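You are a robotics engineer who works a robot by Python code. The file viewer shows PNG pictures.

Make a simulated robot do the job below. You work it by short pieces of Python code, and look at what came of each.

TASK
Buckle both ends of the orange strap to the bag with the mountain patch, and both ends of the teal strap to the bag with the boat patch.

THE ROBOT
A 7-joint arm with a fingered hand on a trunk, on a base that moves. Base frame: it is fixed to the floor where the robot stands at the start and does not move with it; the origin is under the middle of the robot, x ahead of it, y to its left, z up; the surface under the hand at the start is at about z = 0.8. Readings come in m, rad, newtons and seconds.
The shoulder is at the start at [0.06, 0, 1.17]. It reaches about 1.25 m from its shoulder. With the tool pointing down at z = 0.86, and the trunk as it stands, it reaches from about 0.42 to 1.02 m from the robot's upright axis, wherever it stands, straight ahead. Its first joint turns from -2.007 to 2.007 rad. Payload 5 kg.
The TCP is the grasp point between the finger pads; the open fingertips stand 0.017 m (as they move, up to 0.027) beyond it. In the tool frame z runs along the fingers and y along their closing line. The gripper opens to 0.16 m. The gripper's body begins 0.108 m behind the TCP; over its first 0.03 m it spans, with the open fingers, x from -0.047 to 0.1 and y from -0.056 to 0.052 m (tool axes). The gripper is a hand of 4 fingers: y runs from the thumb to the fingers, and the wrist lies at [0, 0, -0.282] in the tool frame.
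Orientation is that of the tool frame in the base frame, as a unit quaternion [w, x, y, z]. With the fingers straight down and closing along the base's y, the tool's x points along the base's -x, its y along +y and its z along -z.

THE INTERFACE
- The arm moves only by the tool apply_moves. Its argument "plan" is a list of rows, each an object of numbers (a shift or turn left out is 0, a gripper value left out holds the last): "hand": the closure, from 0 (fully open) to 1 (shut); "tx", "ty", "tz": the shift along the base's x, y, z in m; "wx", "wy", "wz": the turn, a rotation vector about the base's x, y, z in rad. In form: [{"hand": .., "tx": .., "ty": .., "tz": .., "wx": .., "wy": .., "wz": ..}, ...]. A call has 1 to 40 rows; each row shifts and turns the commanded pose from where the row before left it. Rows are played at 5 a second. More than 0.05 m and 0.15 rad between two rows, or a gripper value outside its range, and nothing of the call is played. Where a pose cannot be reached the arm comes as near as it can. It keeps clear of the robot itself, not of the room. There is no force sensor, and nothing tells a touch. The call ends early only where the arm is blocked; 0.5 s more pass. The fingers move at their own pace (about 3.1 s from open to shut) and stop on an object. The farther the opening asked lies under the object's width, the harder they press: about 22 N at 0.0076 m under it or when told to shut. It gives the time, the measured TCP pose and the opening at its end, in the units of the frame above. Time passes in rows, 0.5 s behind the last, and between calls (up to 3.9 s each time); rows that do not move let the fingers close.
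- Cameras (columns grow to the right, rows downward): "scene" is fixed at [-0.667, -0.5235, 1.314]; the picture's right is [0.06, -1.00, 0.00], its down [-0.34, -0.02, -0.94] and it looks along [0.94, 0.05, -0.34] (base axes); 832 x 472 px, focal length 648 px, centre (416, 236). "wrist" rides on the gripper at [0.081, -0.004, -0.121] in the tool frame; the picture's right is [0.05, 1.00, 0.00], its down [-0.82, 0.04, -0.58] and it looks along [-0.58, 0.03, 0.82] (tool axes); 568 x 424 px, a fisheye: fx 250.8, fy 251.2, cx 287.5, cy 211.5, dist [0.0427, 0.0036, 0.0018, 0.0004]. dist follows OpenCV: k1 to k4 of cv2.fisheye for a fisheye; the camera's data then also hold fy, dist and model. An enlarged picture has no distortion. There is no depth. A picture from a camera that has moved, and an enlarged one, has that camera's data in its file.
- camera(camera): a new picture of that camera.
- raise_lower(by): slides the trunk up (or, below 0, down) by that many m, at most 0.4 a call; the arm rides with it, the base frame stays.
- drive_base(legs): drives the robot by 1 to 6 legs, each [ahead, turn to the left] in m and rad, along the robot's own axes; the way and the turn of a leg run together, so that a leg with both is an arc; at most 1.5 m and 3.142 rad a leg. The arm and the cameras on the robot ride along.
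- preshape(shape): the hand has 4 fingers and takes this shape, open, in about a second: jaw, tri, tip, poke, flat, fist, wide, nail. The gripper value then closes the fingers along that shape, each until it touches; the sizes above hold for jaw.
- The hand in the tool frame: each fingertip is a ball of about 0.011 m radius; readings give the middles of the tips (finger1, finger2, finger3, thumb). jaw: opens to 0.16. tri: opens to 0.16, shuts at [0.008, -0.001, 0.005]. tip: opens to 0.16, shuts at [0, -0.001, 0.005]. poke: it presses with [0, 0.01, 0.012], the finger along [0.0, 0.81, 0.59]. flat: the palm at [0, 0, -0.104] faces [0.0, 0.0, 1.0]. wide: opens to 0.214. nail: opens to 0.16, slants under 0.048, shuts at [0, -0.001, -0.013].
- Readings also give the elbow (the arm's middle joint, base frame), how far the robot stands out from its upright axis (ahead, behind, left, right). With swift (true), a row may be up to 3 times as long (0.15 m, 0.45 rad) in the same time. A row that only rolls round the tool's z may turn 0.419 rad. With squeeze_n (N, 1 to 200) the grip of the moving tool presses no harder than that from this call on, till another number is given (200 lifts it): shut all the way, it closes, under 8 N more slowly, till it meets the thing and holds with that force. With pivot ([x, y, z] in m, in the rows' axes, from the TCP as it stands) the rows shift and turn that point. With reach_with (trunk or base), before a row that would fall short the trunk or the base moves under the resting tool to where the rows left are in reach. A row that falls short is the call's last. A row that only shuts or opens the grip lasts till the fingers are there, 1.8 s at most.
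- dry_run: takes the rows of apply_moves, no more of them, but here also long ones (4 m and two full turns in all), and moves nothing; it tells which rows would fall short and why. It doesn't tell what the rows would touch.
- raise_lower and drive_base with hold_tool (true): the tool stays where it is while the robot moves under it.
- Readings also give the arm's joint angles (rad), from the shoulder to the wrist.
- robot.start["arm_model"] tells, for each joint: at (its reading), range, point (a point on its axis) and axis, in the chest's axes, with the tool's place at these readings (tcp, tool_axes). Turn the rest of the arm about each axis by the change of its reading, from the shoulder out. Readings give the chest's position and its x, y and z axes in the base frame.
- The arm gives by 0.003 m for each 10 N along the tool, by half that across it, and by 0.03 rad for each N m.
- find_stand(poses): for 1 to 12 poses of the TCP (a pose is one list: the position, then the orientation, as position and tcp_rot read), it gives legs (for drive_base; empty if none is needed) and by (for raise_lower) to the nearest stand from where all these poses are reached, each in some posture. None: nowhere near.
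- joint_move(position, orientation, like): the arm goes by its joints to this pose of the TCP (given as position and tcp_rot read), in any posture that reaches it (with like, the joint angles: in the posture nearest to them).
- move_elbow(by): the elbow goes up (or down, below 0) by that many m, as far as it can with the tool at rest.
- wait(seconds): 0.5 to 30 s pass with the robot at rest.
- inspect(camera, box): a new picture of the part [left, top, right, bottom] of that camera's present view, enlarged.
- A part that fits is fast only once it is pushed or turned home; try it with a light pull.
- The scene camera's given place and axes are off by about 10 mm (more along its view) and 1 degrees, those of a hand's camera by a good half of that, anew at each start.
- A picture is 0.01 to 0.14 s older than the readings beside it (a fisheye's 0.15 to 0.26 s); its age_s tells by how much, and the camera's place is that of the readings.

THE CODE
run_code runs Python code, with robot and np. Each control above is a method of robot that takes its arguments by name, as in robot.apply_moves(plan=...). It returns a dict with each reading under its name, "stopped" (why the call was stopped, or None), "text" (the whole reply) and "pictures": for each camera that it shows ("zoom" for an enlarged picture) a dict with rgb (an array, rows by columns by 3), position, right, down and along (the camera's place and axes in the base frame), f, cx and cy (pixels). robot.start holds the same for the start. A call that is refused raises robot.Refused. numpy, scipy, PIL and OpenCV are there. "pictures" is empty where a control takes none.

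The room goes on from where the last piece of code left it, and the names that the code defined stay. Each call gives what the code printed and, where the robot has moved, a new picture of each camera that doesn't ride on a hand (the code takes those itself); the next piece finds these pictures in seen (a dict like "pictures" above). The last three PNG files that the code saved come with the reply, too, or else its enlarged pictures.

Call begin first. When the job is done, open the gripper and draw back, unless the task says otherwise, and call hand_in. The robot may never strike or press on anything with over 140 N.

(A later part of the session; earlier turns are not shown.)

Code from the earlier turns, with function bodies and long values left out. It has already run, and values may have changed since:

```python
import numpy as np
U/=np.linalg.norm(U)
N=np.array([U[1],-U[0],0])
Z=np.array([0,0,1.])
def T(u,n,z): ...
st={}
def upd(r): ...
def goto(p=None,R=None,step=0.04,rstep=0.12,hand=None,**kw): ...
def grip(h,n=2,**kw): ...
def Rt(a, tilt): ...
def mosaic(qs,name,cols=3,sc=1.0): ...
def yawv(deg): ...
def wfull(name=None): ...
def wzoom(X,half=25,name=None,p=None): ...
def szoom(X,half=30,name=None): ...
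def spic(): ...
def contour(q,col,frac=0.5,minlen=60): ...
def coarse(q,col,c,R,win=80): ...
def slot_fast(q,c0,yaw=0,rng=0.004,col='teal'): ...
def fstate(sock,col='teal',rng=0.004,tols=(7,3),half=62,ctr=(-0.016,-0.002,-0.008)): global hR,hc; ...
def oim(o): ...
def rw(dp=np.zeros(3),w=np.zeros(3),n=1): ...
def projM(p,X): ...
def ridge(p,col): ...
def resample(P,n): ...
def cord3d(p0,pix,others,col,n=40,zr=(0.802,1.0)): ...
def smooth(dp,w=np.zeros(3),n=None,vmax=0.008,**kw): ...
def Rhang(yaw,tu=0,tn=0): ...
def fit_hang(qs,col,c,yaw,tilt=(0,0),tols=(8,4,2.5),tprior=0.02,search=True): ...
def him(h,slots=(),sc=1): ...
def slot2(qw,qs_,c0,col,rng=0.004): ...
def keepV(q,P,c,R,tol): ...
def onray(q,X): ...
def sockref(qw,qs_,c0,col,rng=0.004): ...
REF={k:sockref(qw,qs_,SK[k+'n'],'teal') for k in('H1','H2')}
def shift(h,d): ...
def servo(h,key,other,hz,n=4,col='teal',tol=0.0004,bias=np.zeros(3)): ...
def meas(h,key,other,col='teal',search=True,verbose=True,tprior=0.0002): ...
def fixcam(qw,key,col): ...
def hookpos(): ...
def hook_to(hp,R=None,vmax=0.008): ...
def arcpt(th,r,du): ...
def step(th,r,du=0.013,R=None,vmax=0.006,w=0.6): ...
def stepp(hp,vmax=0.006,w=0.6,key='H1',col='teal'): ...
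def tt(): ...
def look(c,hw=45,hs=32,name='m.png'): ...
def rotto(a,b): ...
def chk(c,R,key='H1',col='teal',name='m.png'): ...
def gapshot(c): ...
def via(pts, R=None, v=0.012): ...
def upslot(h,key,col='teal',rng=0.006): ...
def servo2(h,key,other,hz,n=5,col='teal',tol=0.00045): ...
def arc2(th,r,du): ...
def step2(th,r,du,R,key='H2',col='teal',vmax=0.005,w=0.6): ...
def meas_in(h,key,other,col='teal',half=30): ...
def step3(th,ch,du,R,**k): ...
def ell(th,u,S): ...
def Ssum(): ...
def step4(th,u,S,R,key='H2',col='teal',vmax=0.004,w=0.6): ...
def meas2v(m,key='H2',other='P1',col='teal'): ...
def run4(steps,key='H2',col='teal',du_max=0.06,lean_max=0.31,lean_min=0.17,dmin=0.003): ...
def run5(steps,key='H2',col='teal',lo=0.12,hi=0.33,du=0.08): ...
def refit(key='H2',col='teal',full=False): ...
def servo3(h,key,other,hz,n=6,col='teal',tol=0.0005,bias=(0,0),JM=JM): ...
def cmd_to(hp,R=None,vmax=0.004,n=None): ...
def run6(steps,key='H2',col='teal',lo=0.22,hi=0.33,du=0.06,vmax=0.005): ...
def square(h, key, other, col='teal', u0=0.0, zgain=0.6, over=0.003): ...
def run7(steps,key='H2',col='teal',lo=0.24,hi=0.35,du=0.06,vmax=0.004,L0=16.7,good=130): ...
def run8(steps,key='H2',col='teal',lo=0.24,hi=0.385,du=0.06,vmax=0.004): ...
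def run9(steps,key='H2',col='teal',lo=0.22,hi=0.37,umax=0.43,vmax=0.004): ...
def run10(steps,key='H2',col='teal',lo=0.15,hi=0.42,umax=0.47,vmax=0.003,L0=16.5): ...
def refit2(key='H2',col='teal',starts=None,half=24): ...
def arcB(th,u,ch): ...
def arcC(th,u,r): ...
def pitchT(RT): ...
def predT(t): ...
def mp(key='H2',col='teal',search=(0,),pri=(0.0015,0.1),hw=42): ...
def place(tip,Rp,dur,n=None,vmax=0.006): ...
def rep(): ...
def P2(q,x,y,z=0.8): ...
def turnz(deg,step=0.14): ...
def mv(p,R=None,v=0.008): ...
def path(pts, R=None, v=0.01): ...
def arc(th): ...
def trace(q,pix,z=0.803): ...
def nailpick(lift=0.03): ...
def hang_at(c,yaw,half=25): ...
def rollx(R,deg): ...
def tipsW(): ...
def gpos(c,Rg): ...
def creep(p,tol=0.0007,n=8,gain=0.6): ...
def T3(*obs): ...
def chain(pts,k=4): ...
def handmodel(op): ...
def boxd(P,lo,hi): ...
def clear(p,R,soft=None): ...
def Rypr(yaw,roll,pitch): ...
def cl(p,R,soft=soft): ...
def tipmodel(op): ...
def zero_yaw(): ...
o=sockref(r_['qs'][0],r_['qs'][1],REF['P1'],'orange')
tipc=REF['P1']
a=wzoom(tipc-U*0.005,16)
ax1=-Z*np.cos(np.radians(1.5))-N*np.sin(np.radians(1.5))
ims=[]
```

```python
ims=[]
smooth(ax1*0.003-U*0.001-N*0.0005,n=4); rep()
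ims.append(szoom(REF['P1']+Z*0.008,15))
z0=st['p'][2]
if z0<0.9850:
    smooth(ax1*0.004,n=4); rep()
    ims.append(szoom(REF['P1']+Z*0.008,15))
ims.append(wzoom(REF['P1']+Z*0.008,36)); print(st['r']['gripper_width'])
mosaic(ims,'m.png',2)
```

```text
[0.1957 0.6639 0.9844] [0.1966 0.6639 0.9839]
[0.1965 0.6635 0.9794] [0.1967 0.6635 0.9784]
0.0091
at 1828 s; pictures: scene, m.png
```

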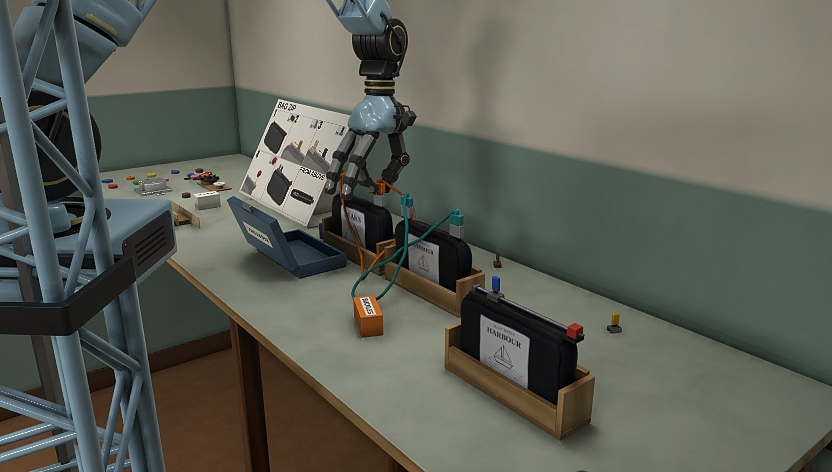

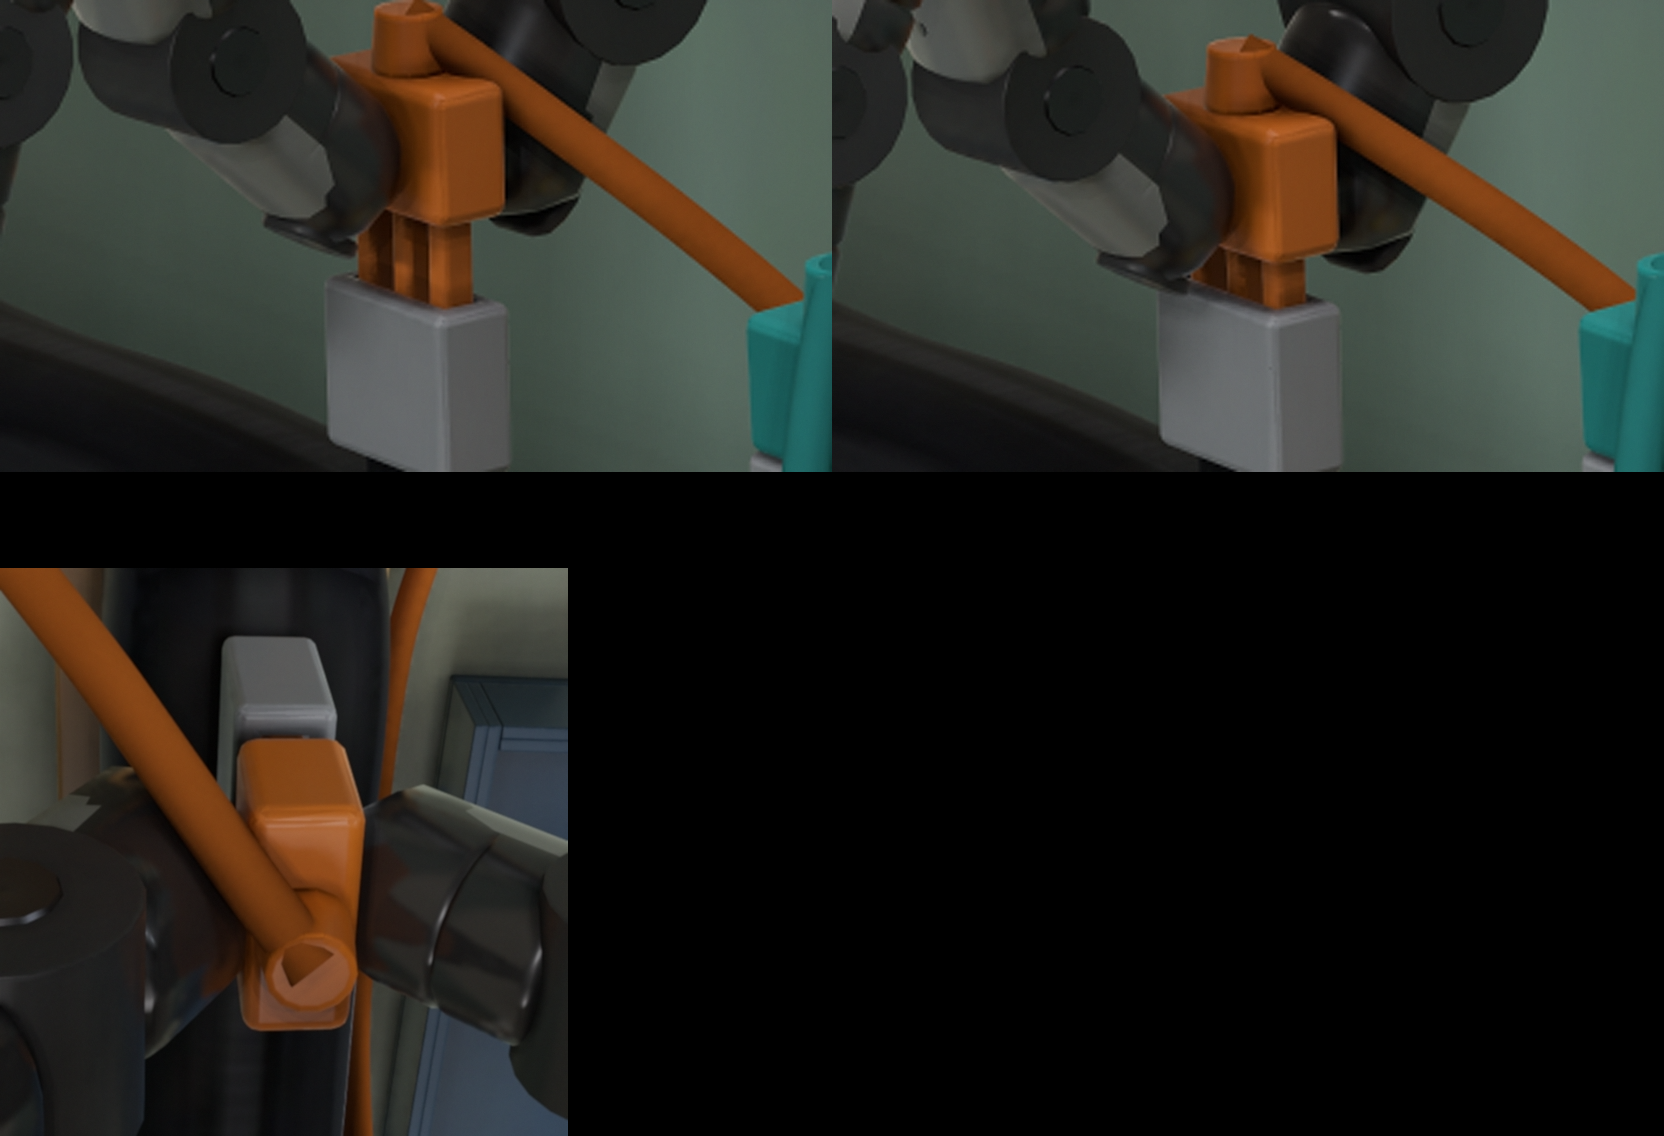

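```python
ims=[]
for i in range(4):
    smooth(ax1*0.004,n=4); rep()
    ims.append(szoom(REF['P1']+Z*0.006,15))
    if st['p'][2]<0.9728: break
ims=ims[-3:]+[wzoom(REF['P1']+Z*0.008,36)]; print(st['r']['gripper_width'])
mosaic(ims,'m.png',2)
```

```text
[0.1969 0.664  0.9774] [0.1972 0.6643 0.9773]
[0.1956 0.6626 0.9757] [0.1964 0.6634 0.9754]
[0.1943 0.6641 0.9716] [0.1959 0.6644 0.9714]
0.0096
at 1833 s; pictures: scene, m.png
```

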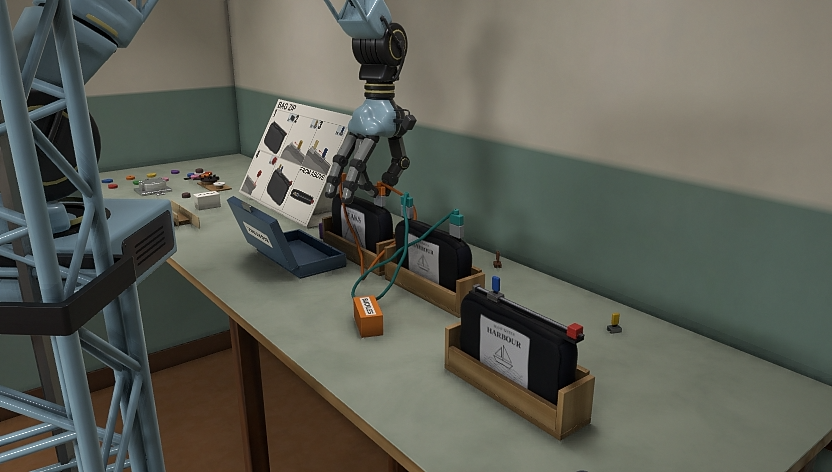

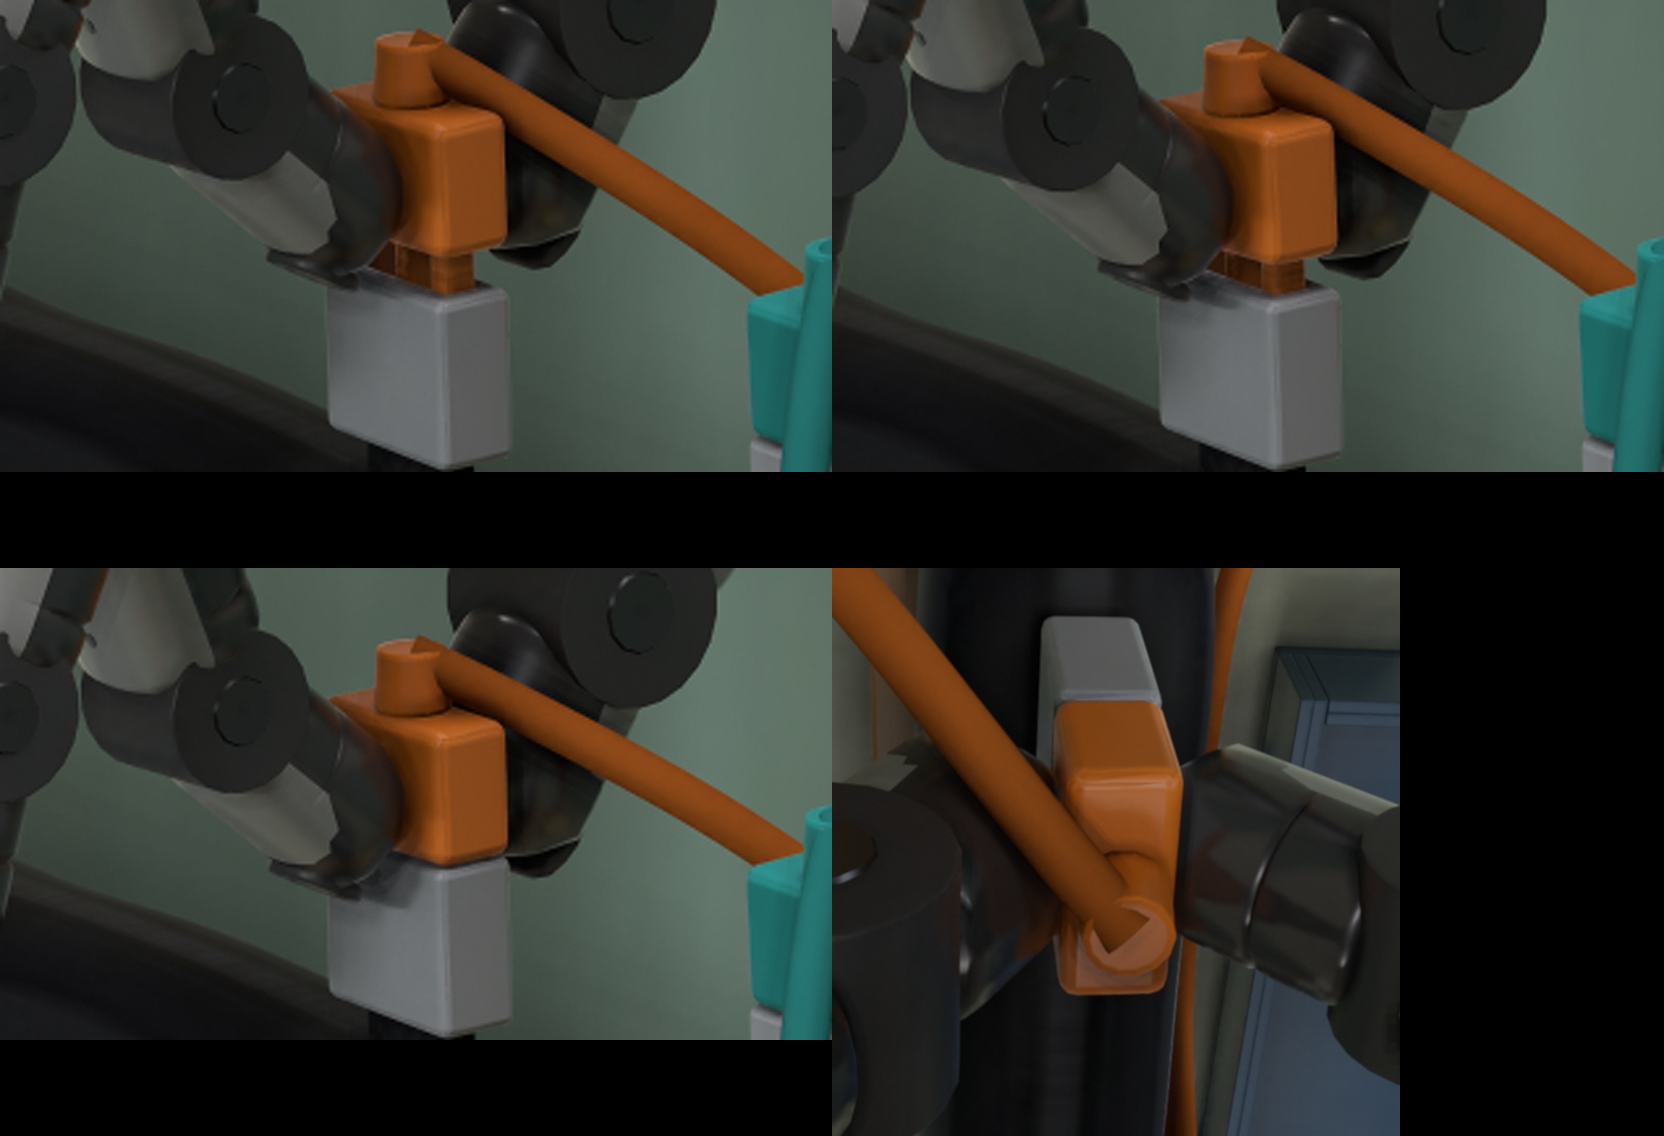

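```python
ims=[]
smooth(ax1*0.002,n=3); rep(); ims.append(szoom(REF['P1']+Z*0.0,15))
smooth(-ax1*0.009,n=6); rep()
for i in range(3):
    smooth(-ax1*0.0025,n=3); rep(); ims.append(szoom(REF['P1']+Z*0.0,15))
    if st['p'][2]>0.9748: break
mosaic([ims[0],ims[-1],wzoom(REF['P1']+Z*0.008,36)],'m.png',2)
```

```text
[0.1941 0.6641 0.9713] [0.1956 0.6644 0.9711]
[0.1947 0.6635 0.971 ] [0.1959 0.6635 0.9712]
[0.1962 0.6624 0.9754] [0.1967 0.6629 0.975 ]
at 1837 s; pictures: scene, m.png
```

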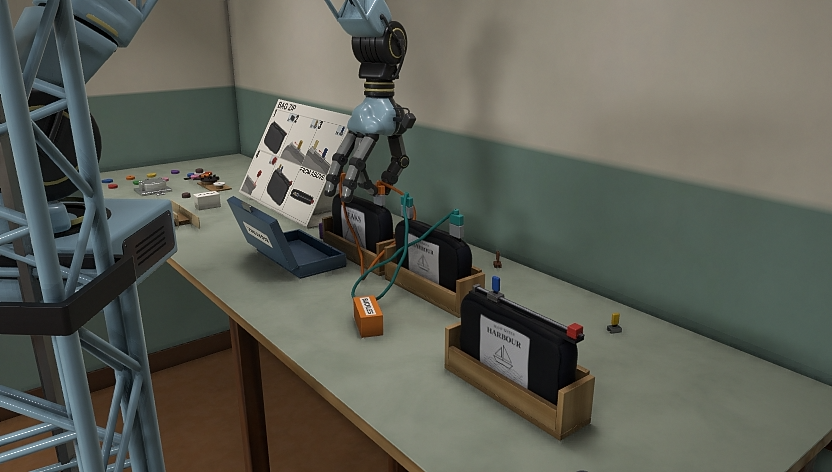

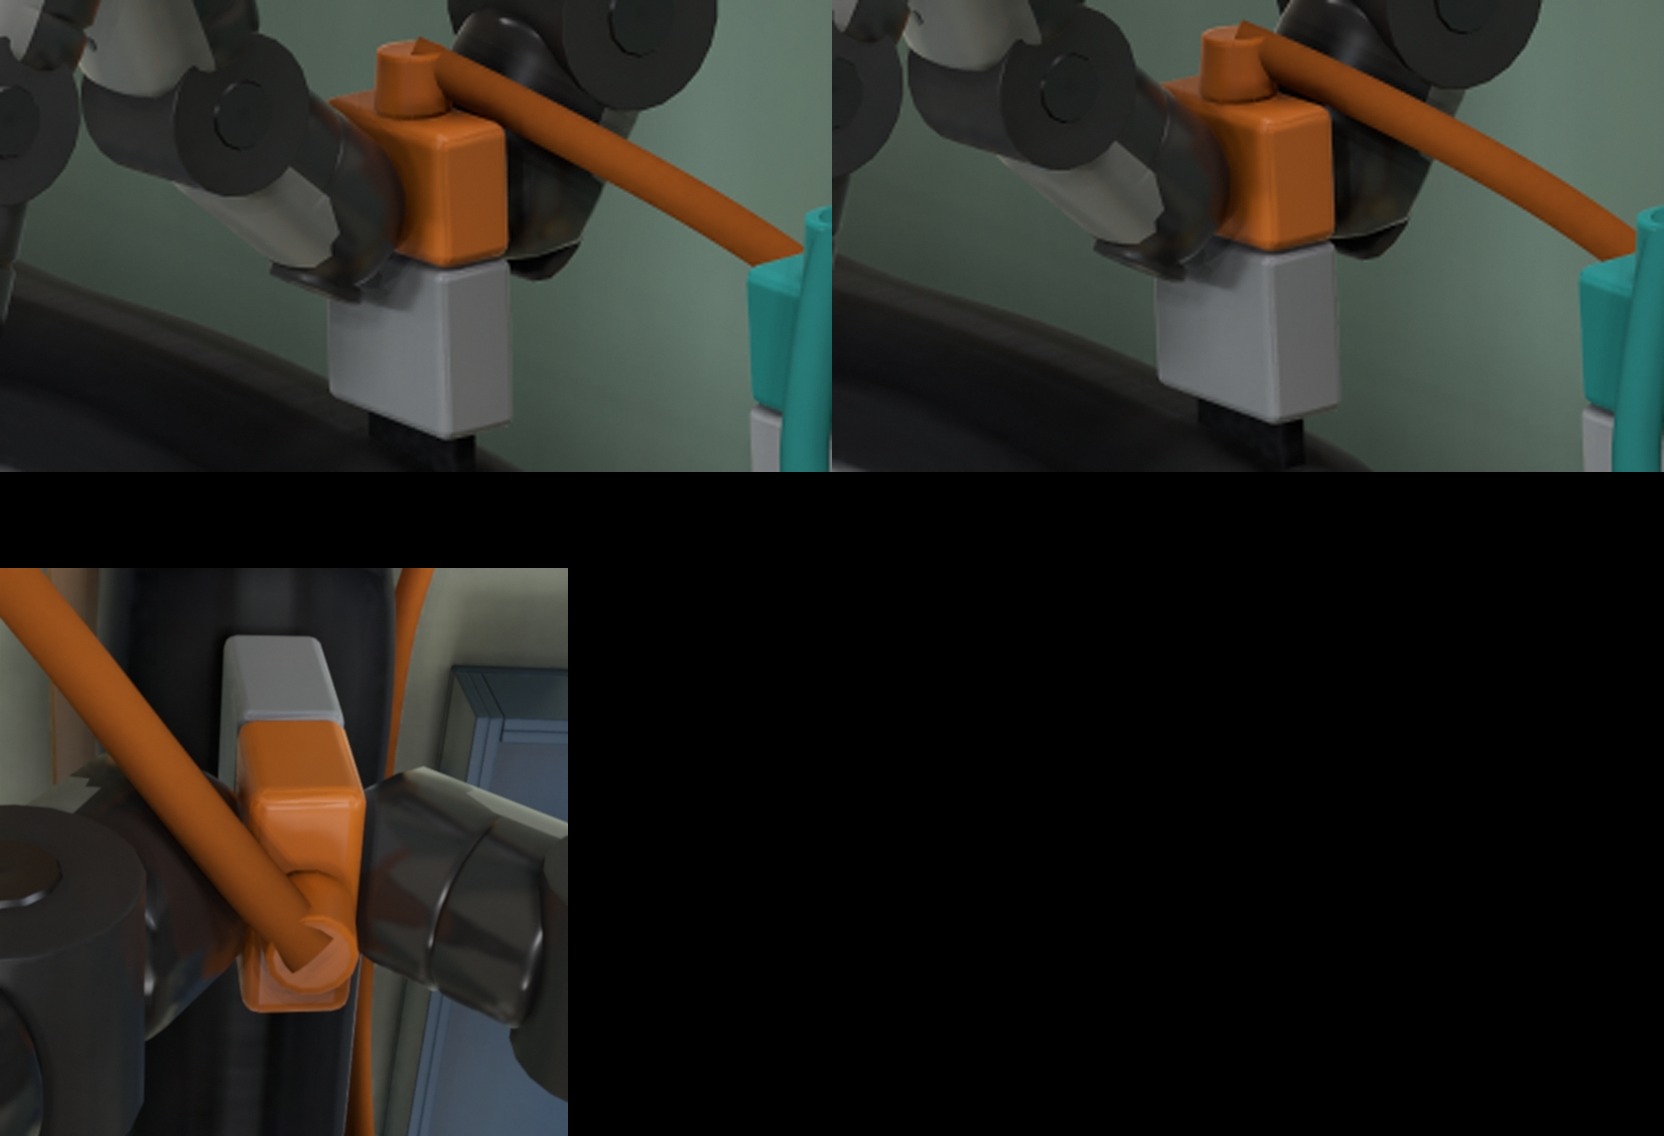

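```python
smooth(ax1*0.0035,n=4); rep()
grip(0.94,2,squeeze_n=4); grip(0.86,2); grip(0.74,3); rep()
a=wzoom(st['p'],70)
mv(st['p']+U*0.02+Z*0.004,v=0.004); rep()
b=wzoom(st['p'],70); c=szoom(T(0.18,0.66,0.95),35)
mosaic([a,b,c],'m.png',2)
```

```text
[0.1945 0.663  0.9714] [0.1958 0.6632 0.9715]
[0.1949 0.6623 0.9706] [0.1956 0.6626 0.9702]
[0.2152 0.6638 0.974 ] [0.2163 0.6641 0.9737]
at 1845 s; pictures: scene, m.png
```

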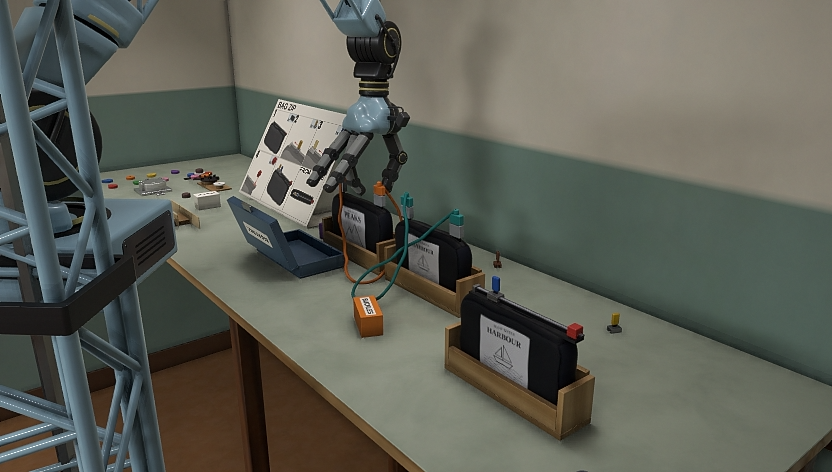

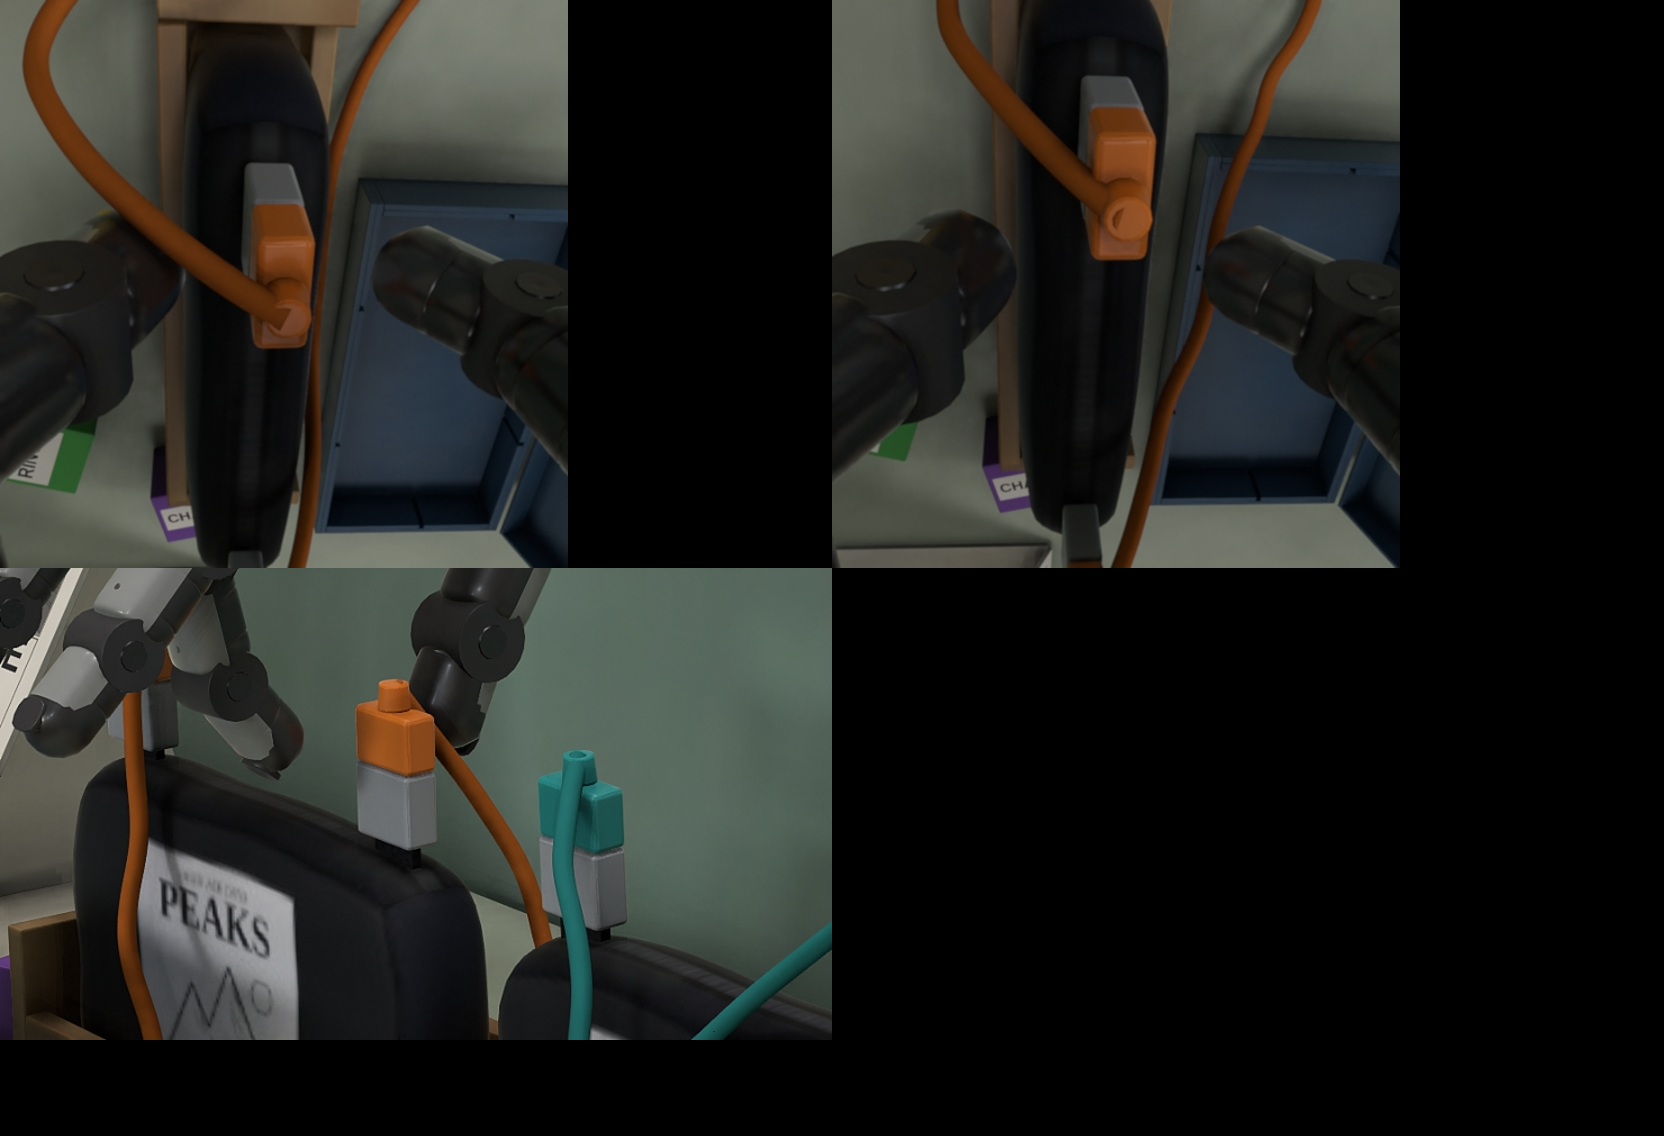

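```python
mv(st['p']+Z*0.12,v=0.012)
grip(0.0,4,squeeze_n=200)
goto(T(0.14,0.62,1.15),Rt(yawv(225),0),step=0.03,rstep=0.12)
goto(T(0.14,0.64,1.15),Rt(yawv(270),0),step=0.03,rstep=0.12); robot.wait(seconds=1.5); rep()
q=wfull('w.png')
a=szoom(T(0.338,0.658,0.96),9); b=szoom(T(0.195,0.66,0.96),9); c=szoom(T(0.094,0.658,0.96),9); d=szoom(T(-0.05,0.658,0.96),11)
mosaic([a,b,c,d],'m.png',2)
from PIL import Image
s0_=robot.start['pictures']['scene']['rgb']; s1=spic()
Image.fromarray(np.vstack([s0_,s1])).resize((1248,1416)).save('cmp.png')
```

```text
[0.1411 0.6399 1.1489] [0.1411 0.6396 1.1486]
at 1857 s; pictures: scene, w.png, m.png, cmp.png
```

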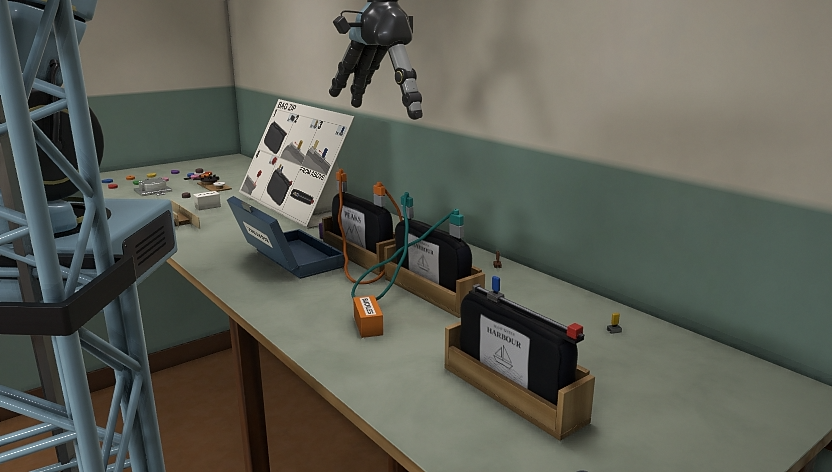

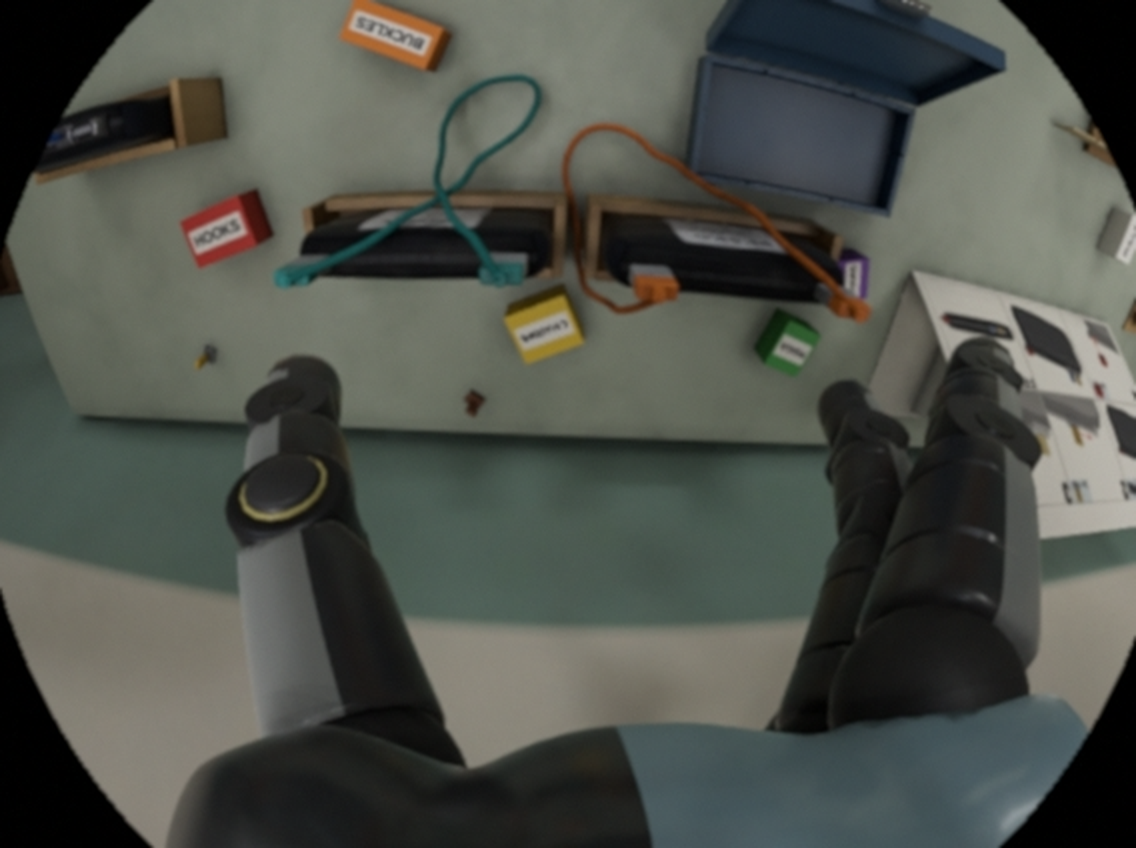

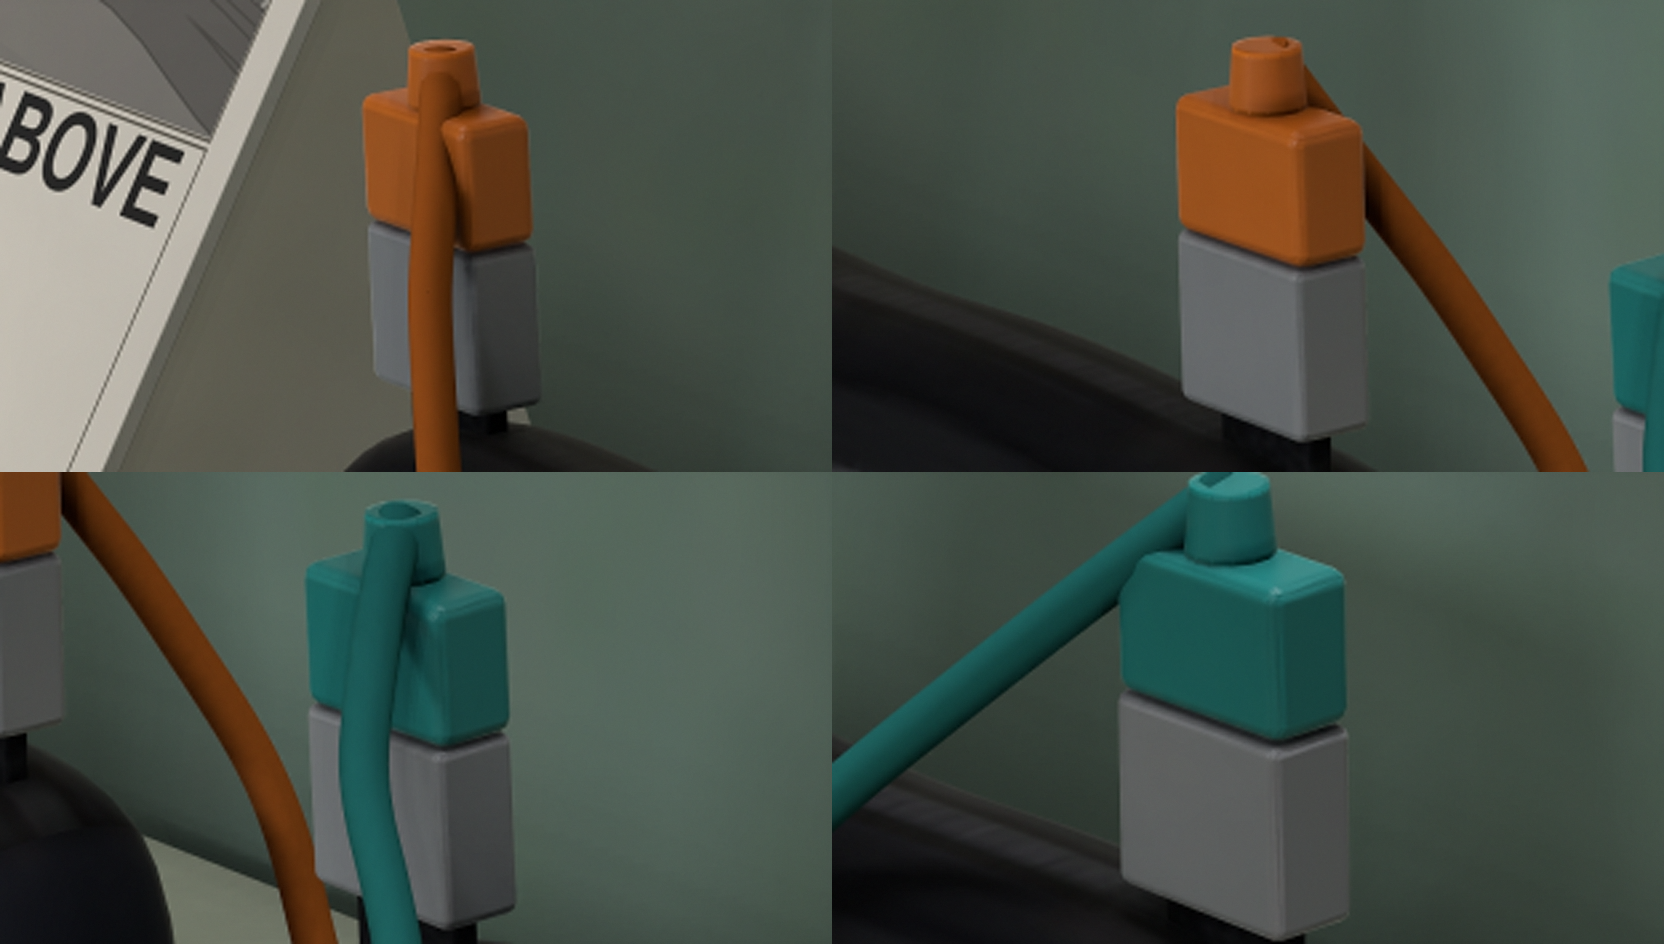

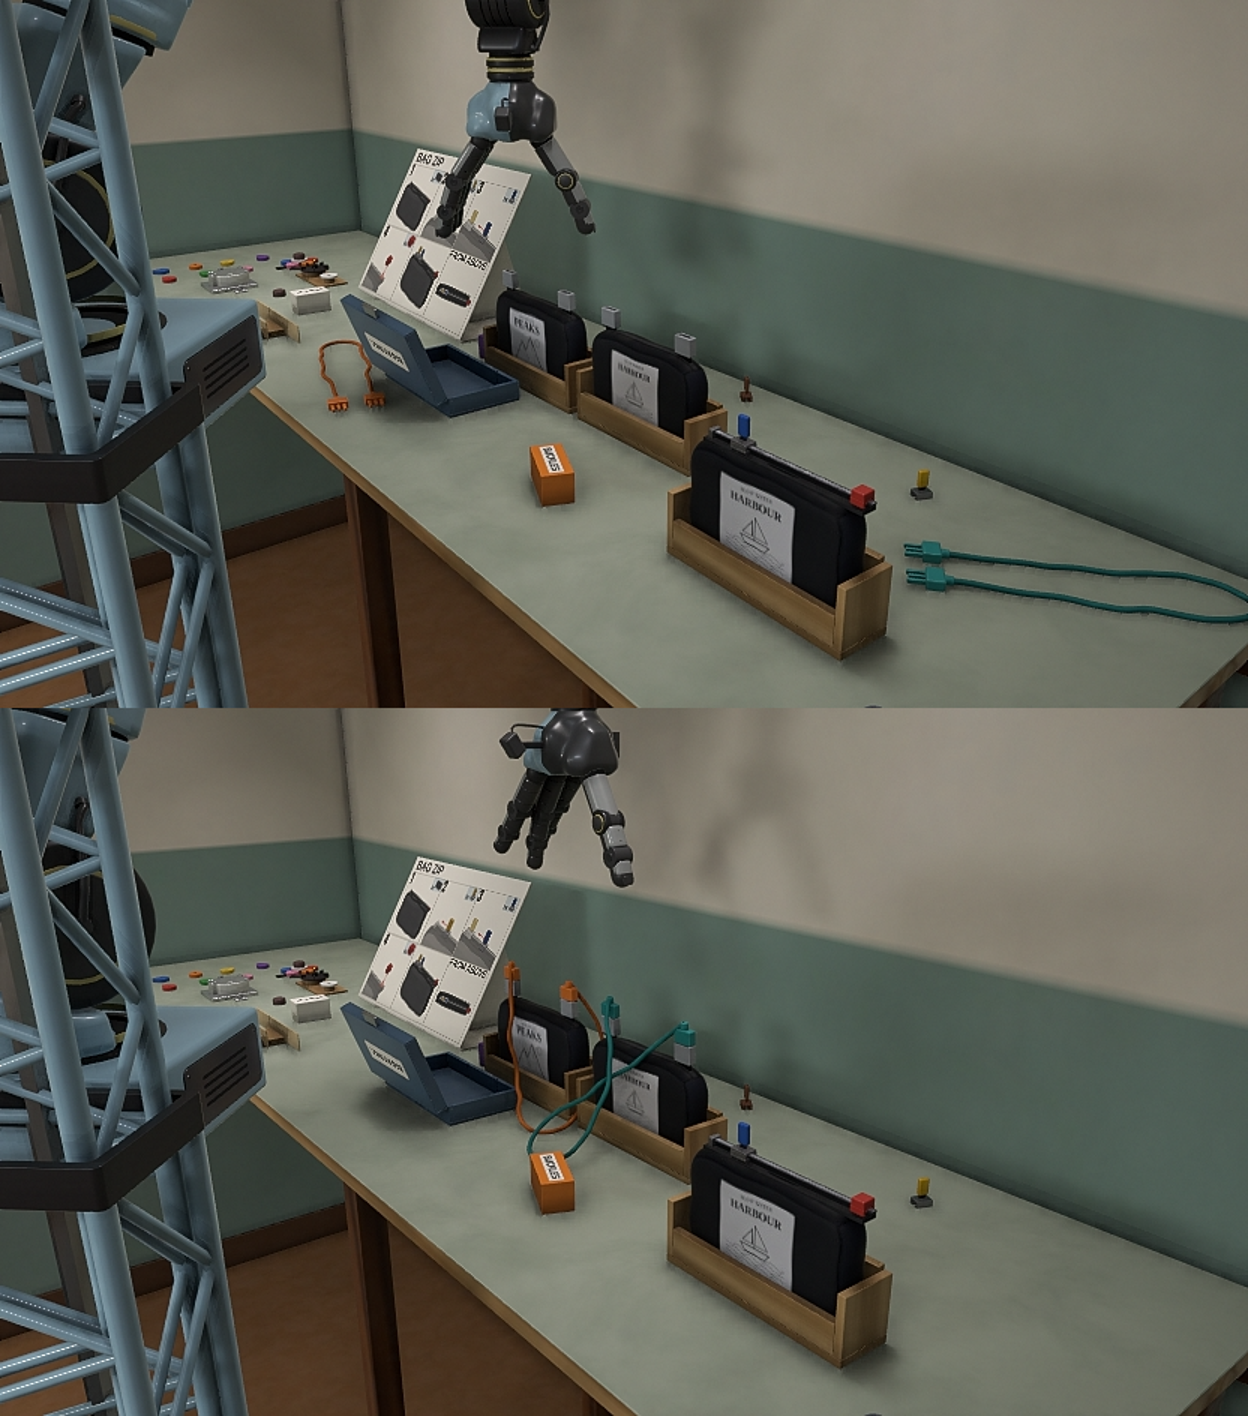

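```python
goto(T(0.20,0.48,1.18),Rt(yawv(270),0),step=0.03,rstep=0.12); upd(robot.wait(seconds=5)); rep()
print(st['r']['gripper_width'])
import cv2
s1=spic()
g0=cv2.cvtColor(np.ascontiguousarray(s0_),cv2.COLOR_RGB2GRAY).astype(np.float32); g1=cv2.cvtColor(np.ascontiguousarray(s1),cv2.COLOR_RGB2GRAY).astype(np.float32)
def shift(box):
    l,t,r,b=box; m=6
    A=cv2.resize(g0[t:b,l:r],None,fx=4,fy=4,interpolation=cv2.INTER_CUBIC); B=cv2.resize(g1[t-m:b+m,l-m:r+m],None,fx=4,fy=4,interpolation=cv2.INTER_CUBIC)
    R_=cv2.matchTemplate(B,A,cv2.TM_CCOEFF_NORMED); _,v,_,p=cv2.minMaxLoc(R_); return (p[0]/4-m,p[1]/4-m,round(v,2))
for k,bx in dict(lid=(250,225,280,250),lidtop=(226,194,260,215),tray=(292,258,335,280),buckles=(352,305,386,338),zipbag=(445,320,590,435),pulls=(192,190,222,210),sign=(250,170,300,215),wood=(178,205,200,226),slider=(490,250,505,270),slider2=(605,310,625,335)).items(): print(k,shift(bx))
Image.fromarray(np.vstack([s0_[165:345,215:495],s1[165:345,215:495]])).resize((1120,1440),Image.BICUBIC).save('cmp.png')
```

```text
[0.198  0.482  1.1802] [0.1984 0.4822 1.18  ]
0.1599
lid (0.0, 0.0, 0.99)
lidtop (0.0, 0.0, 1.0)
tray (0.0, 0.0, 1.0)
buckles (0.0, 0.0, 0.99)
zipbag (0.0, 0.0, 1.0)
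pulls (0.0, 0.0, 1.0)
sign (0.0, 0.0, 1.0)
wood (0.0, 0.0, 1.0)
slider (0.0, 0.0, 1.0)
slider2 (0.0, 0.0, 1.0)
at 1864 s; pictures: scene, cmp.png
```

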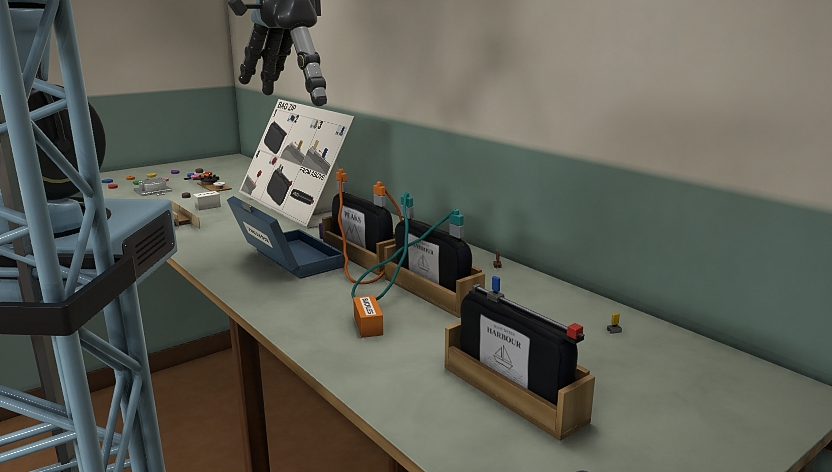

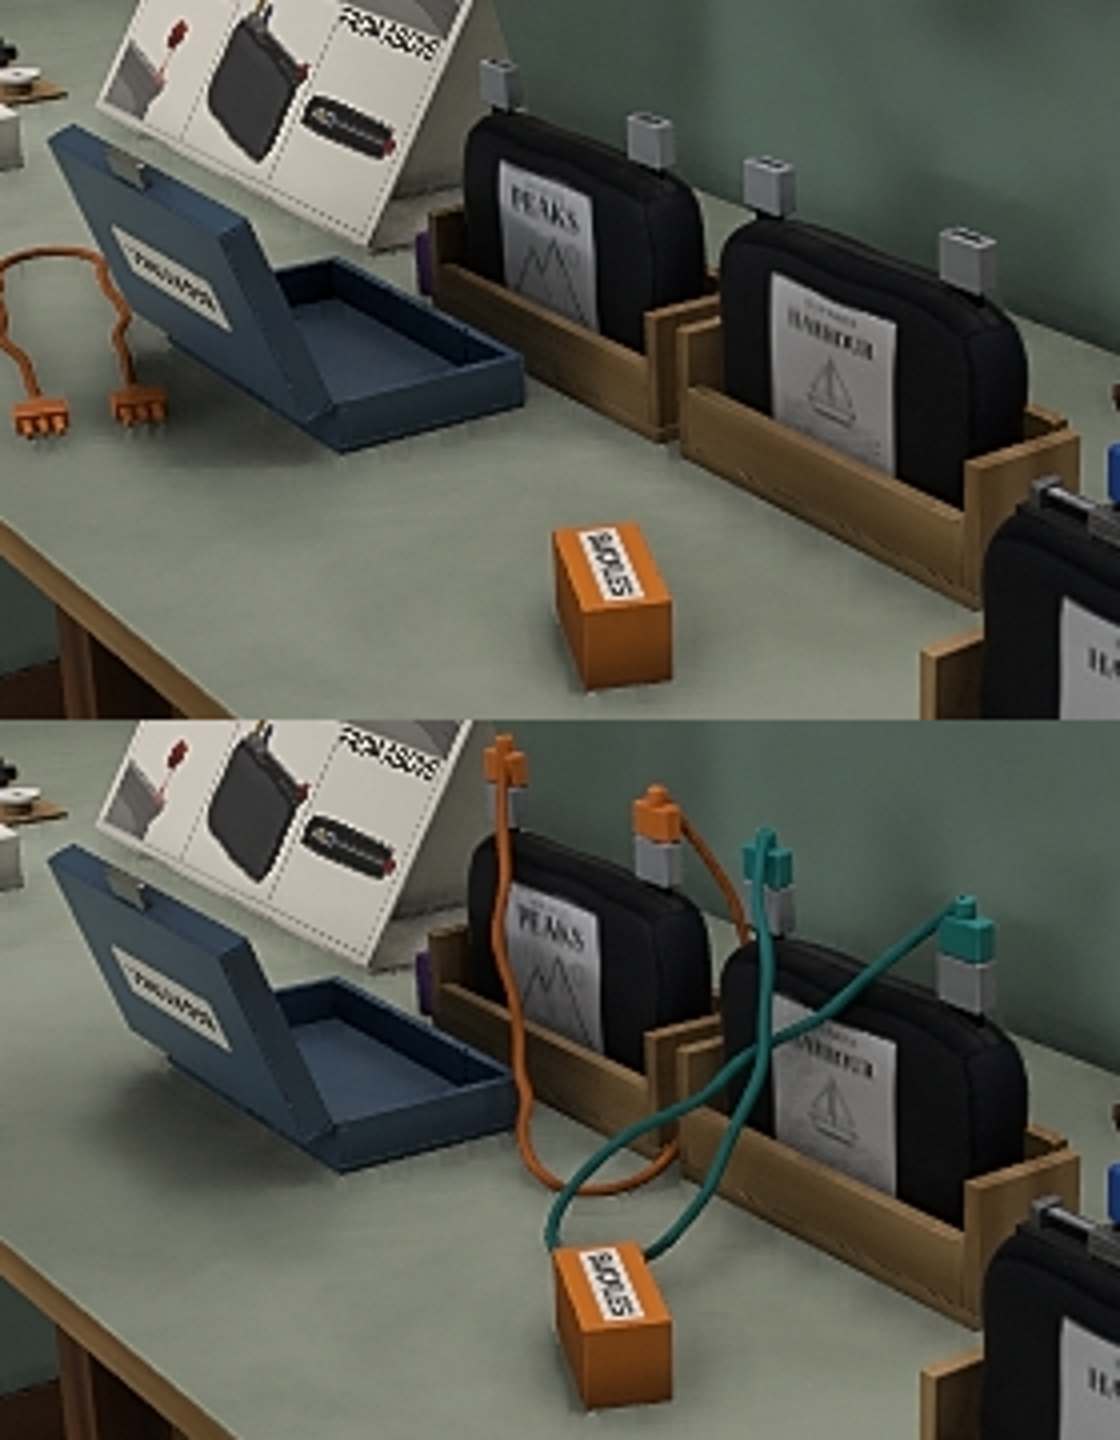

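Request:
hand_in()

```text
Handed in.
```

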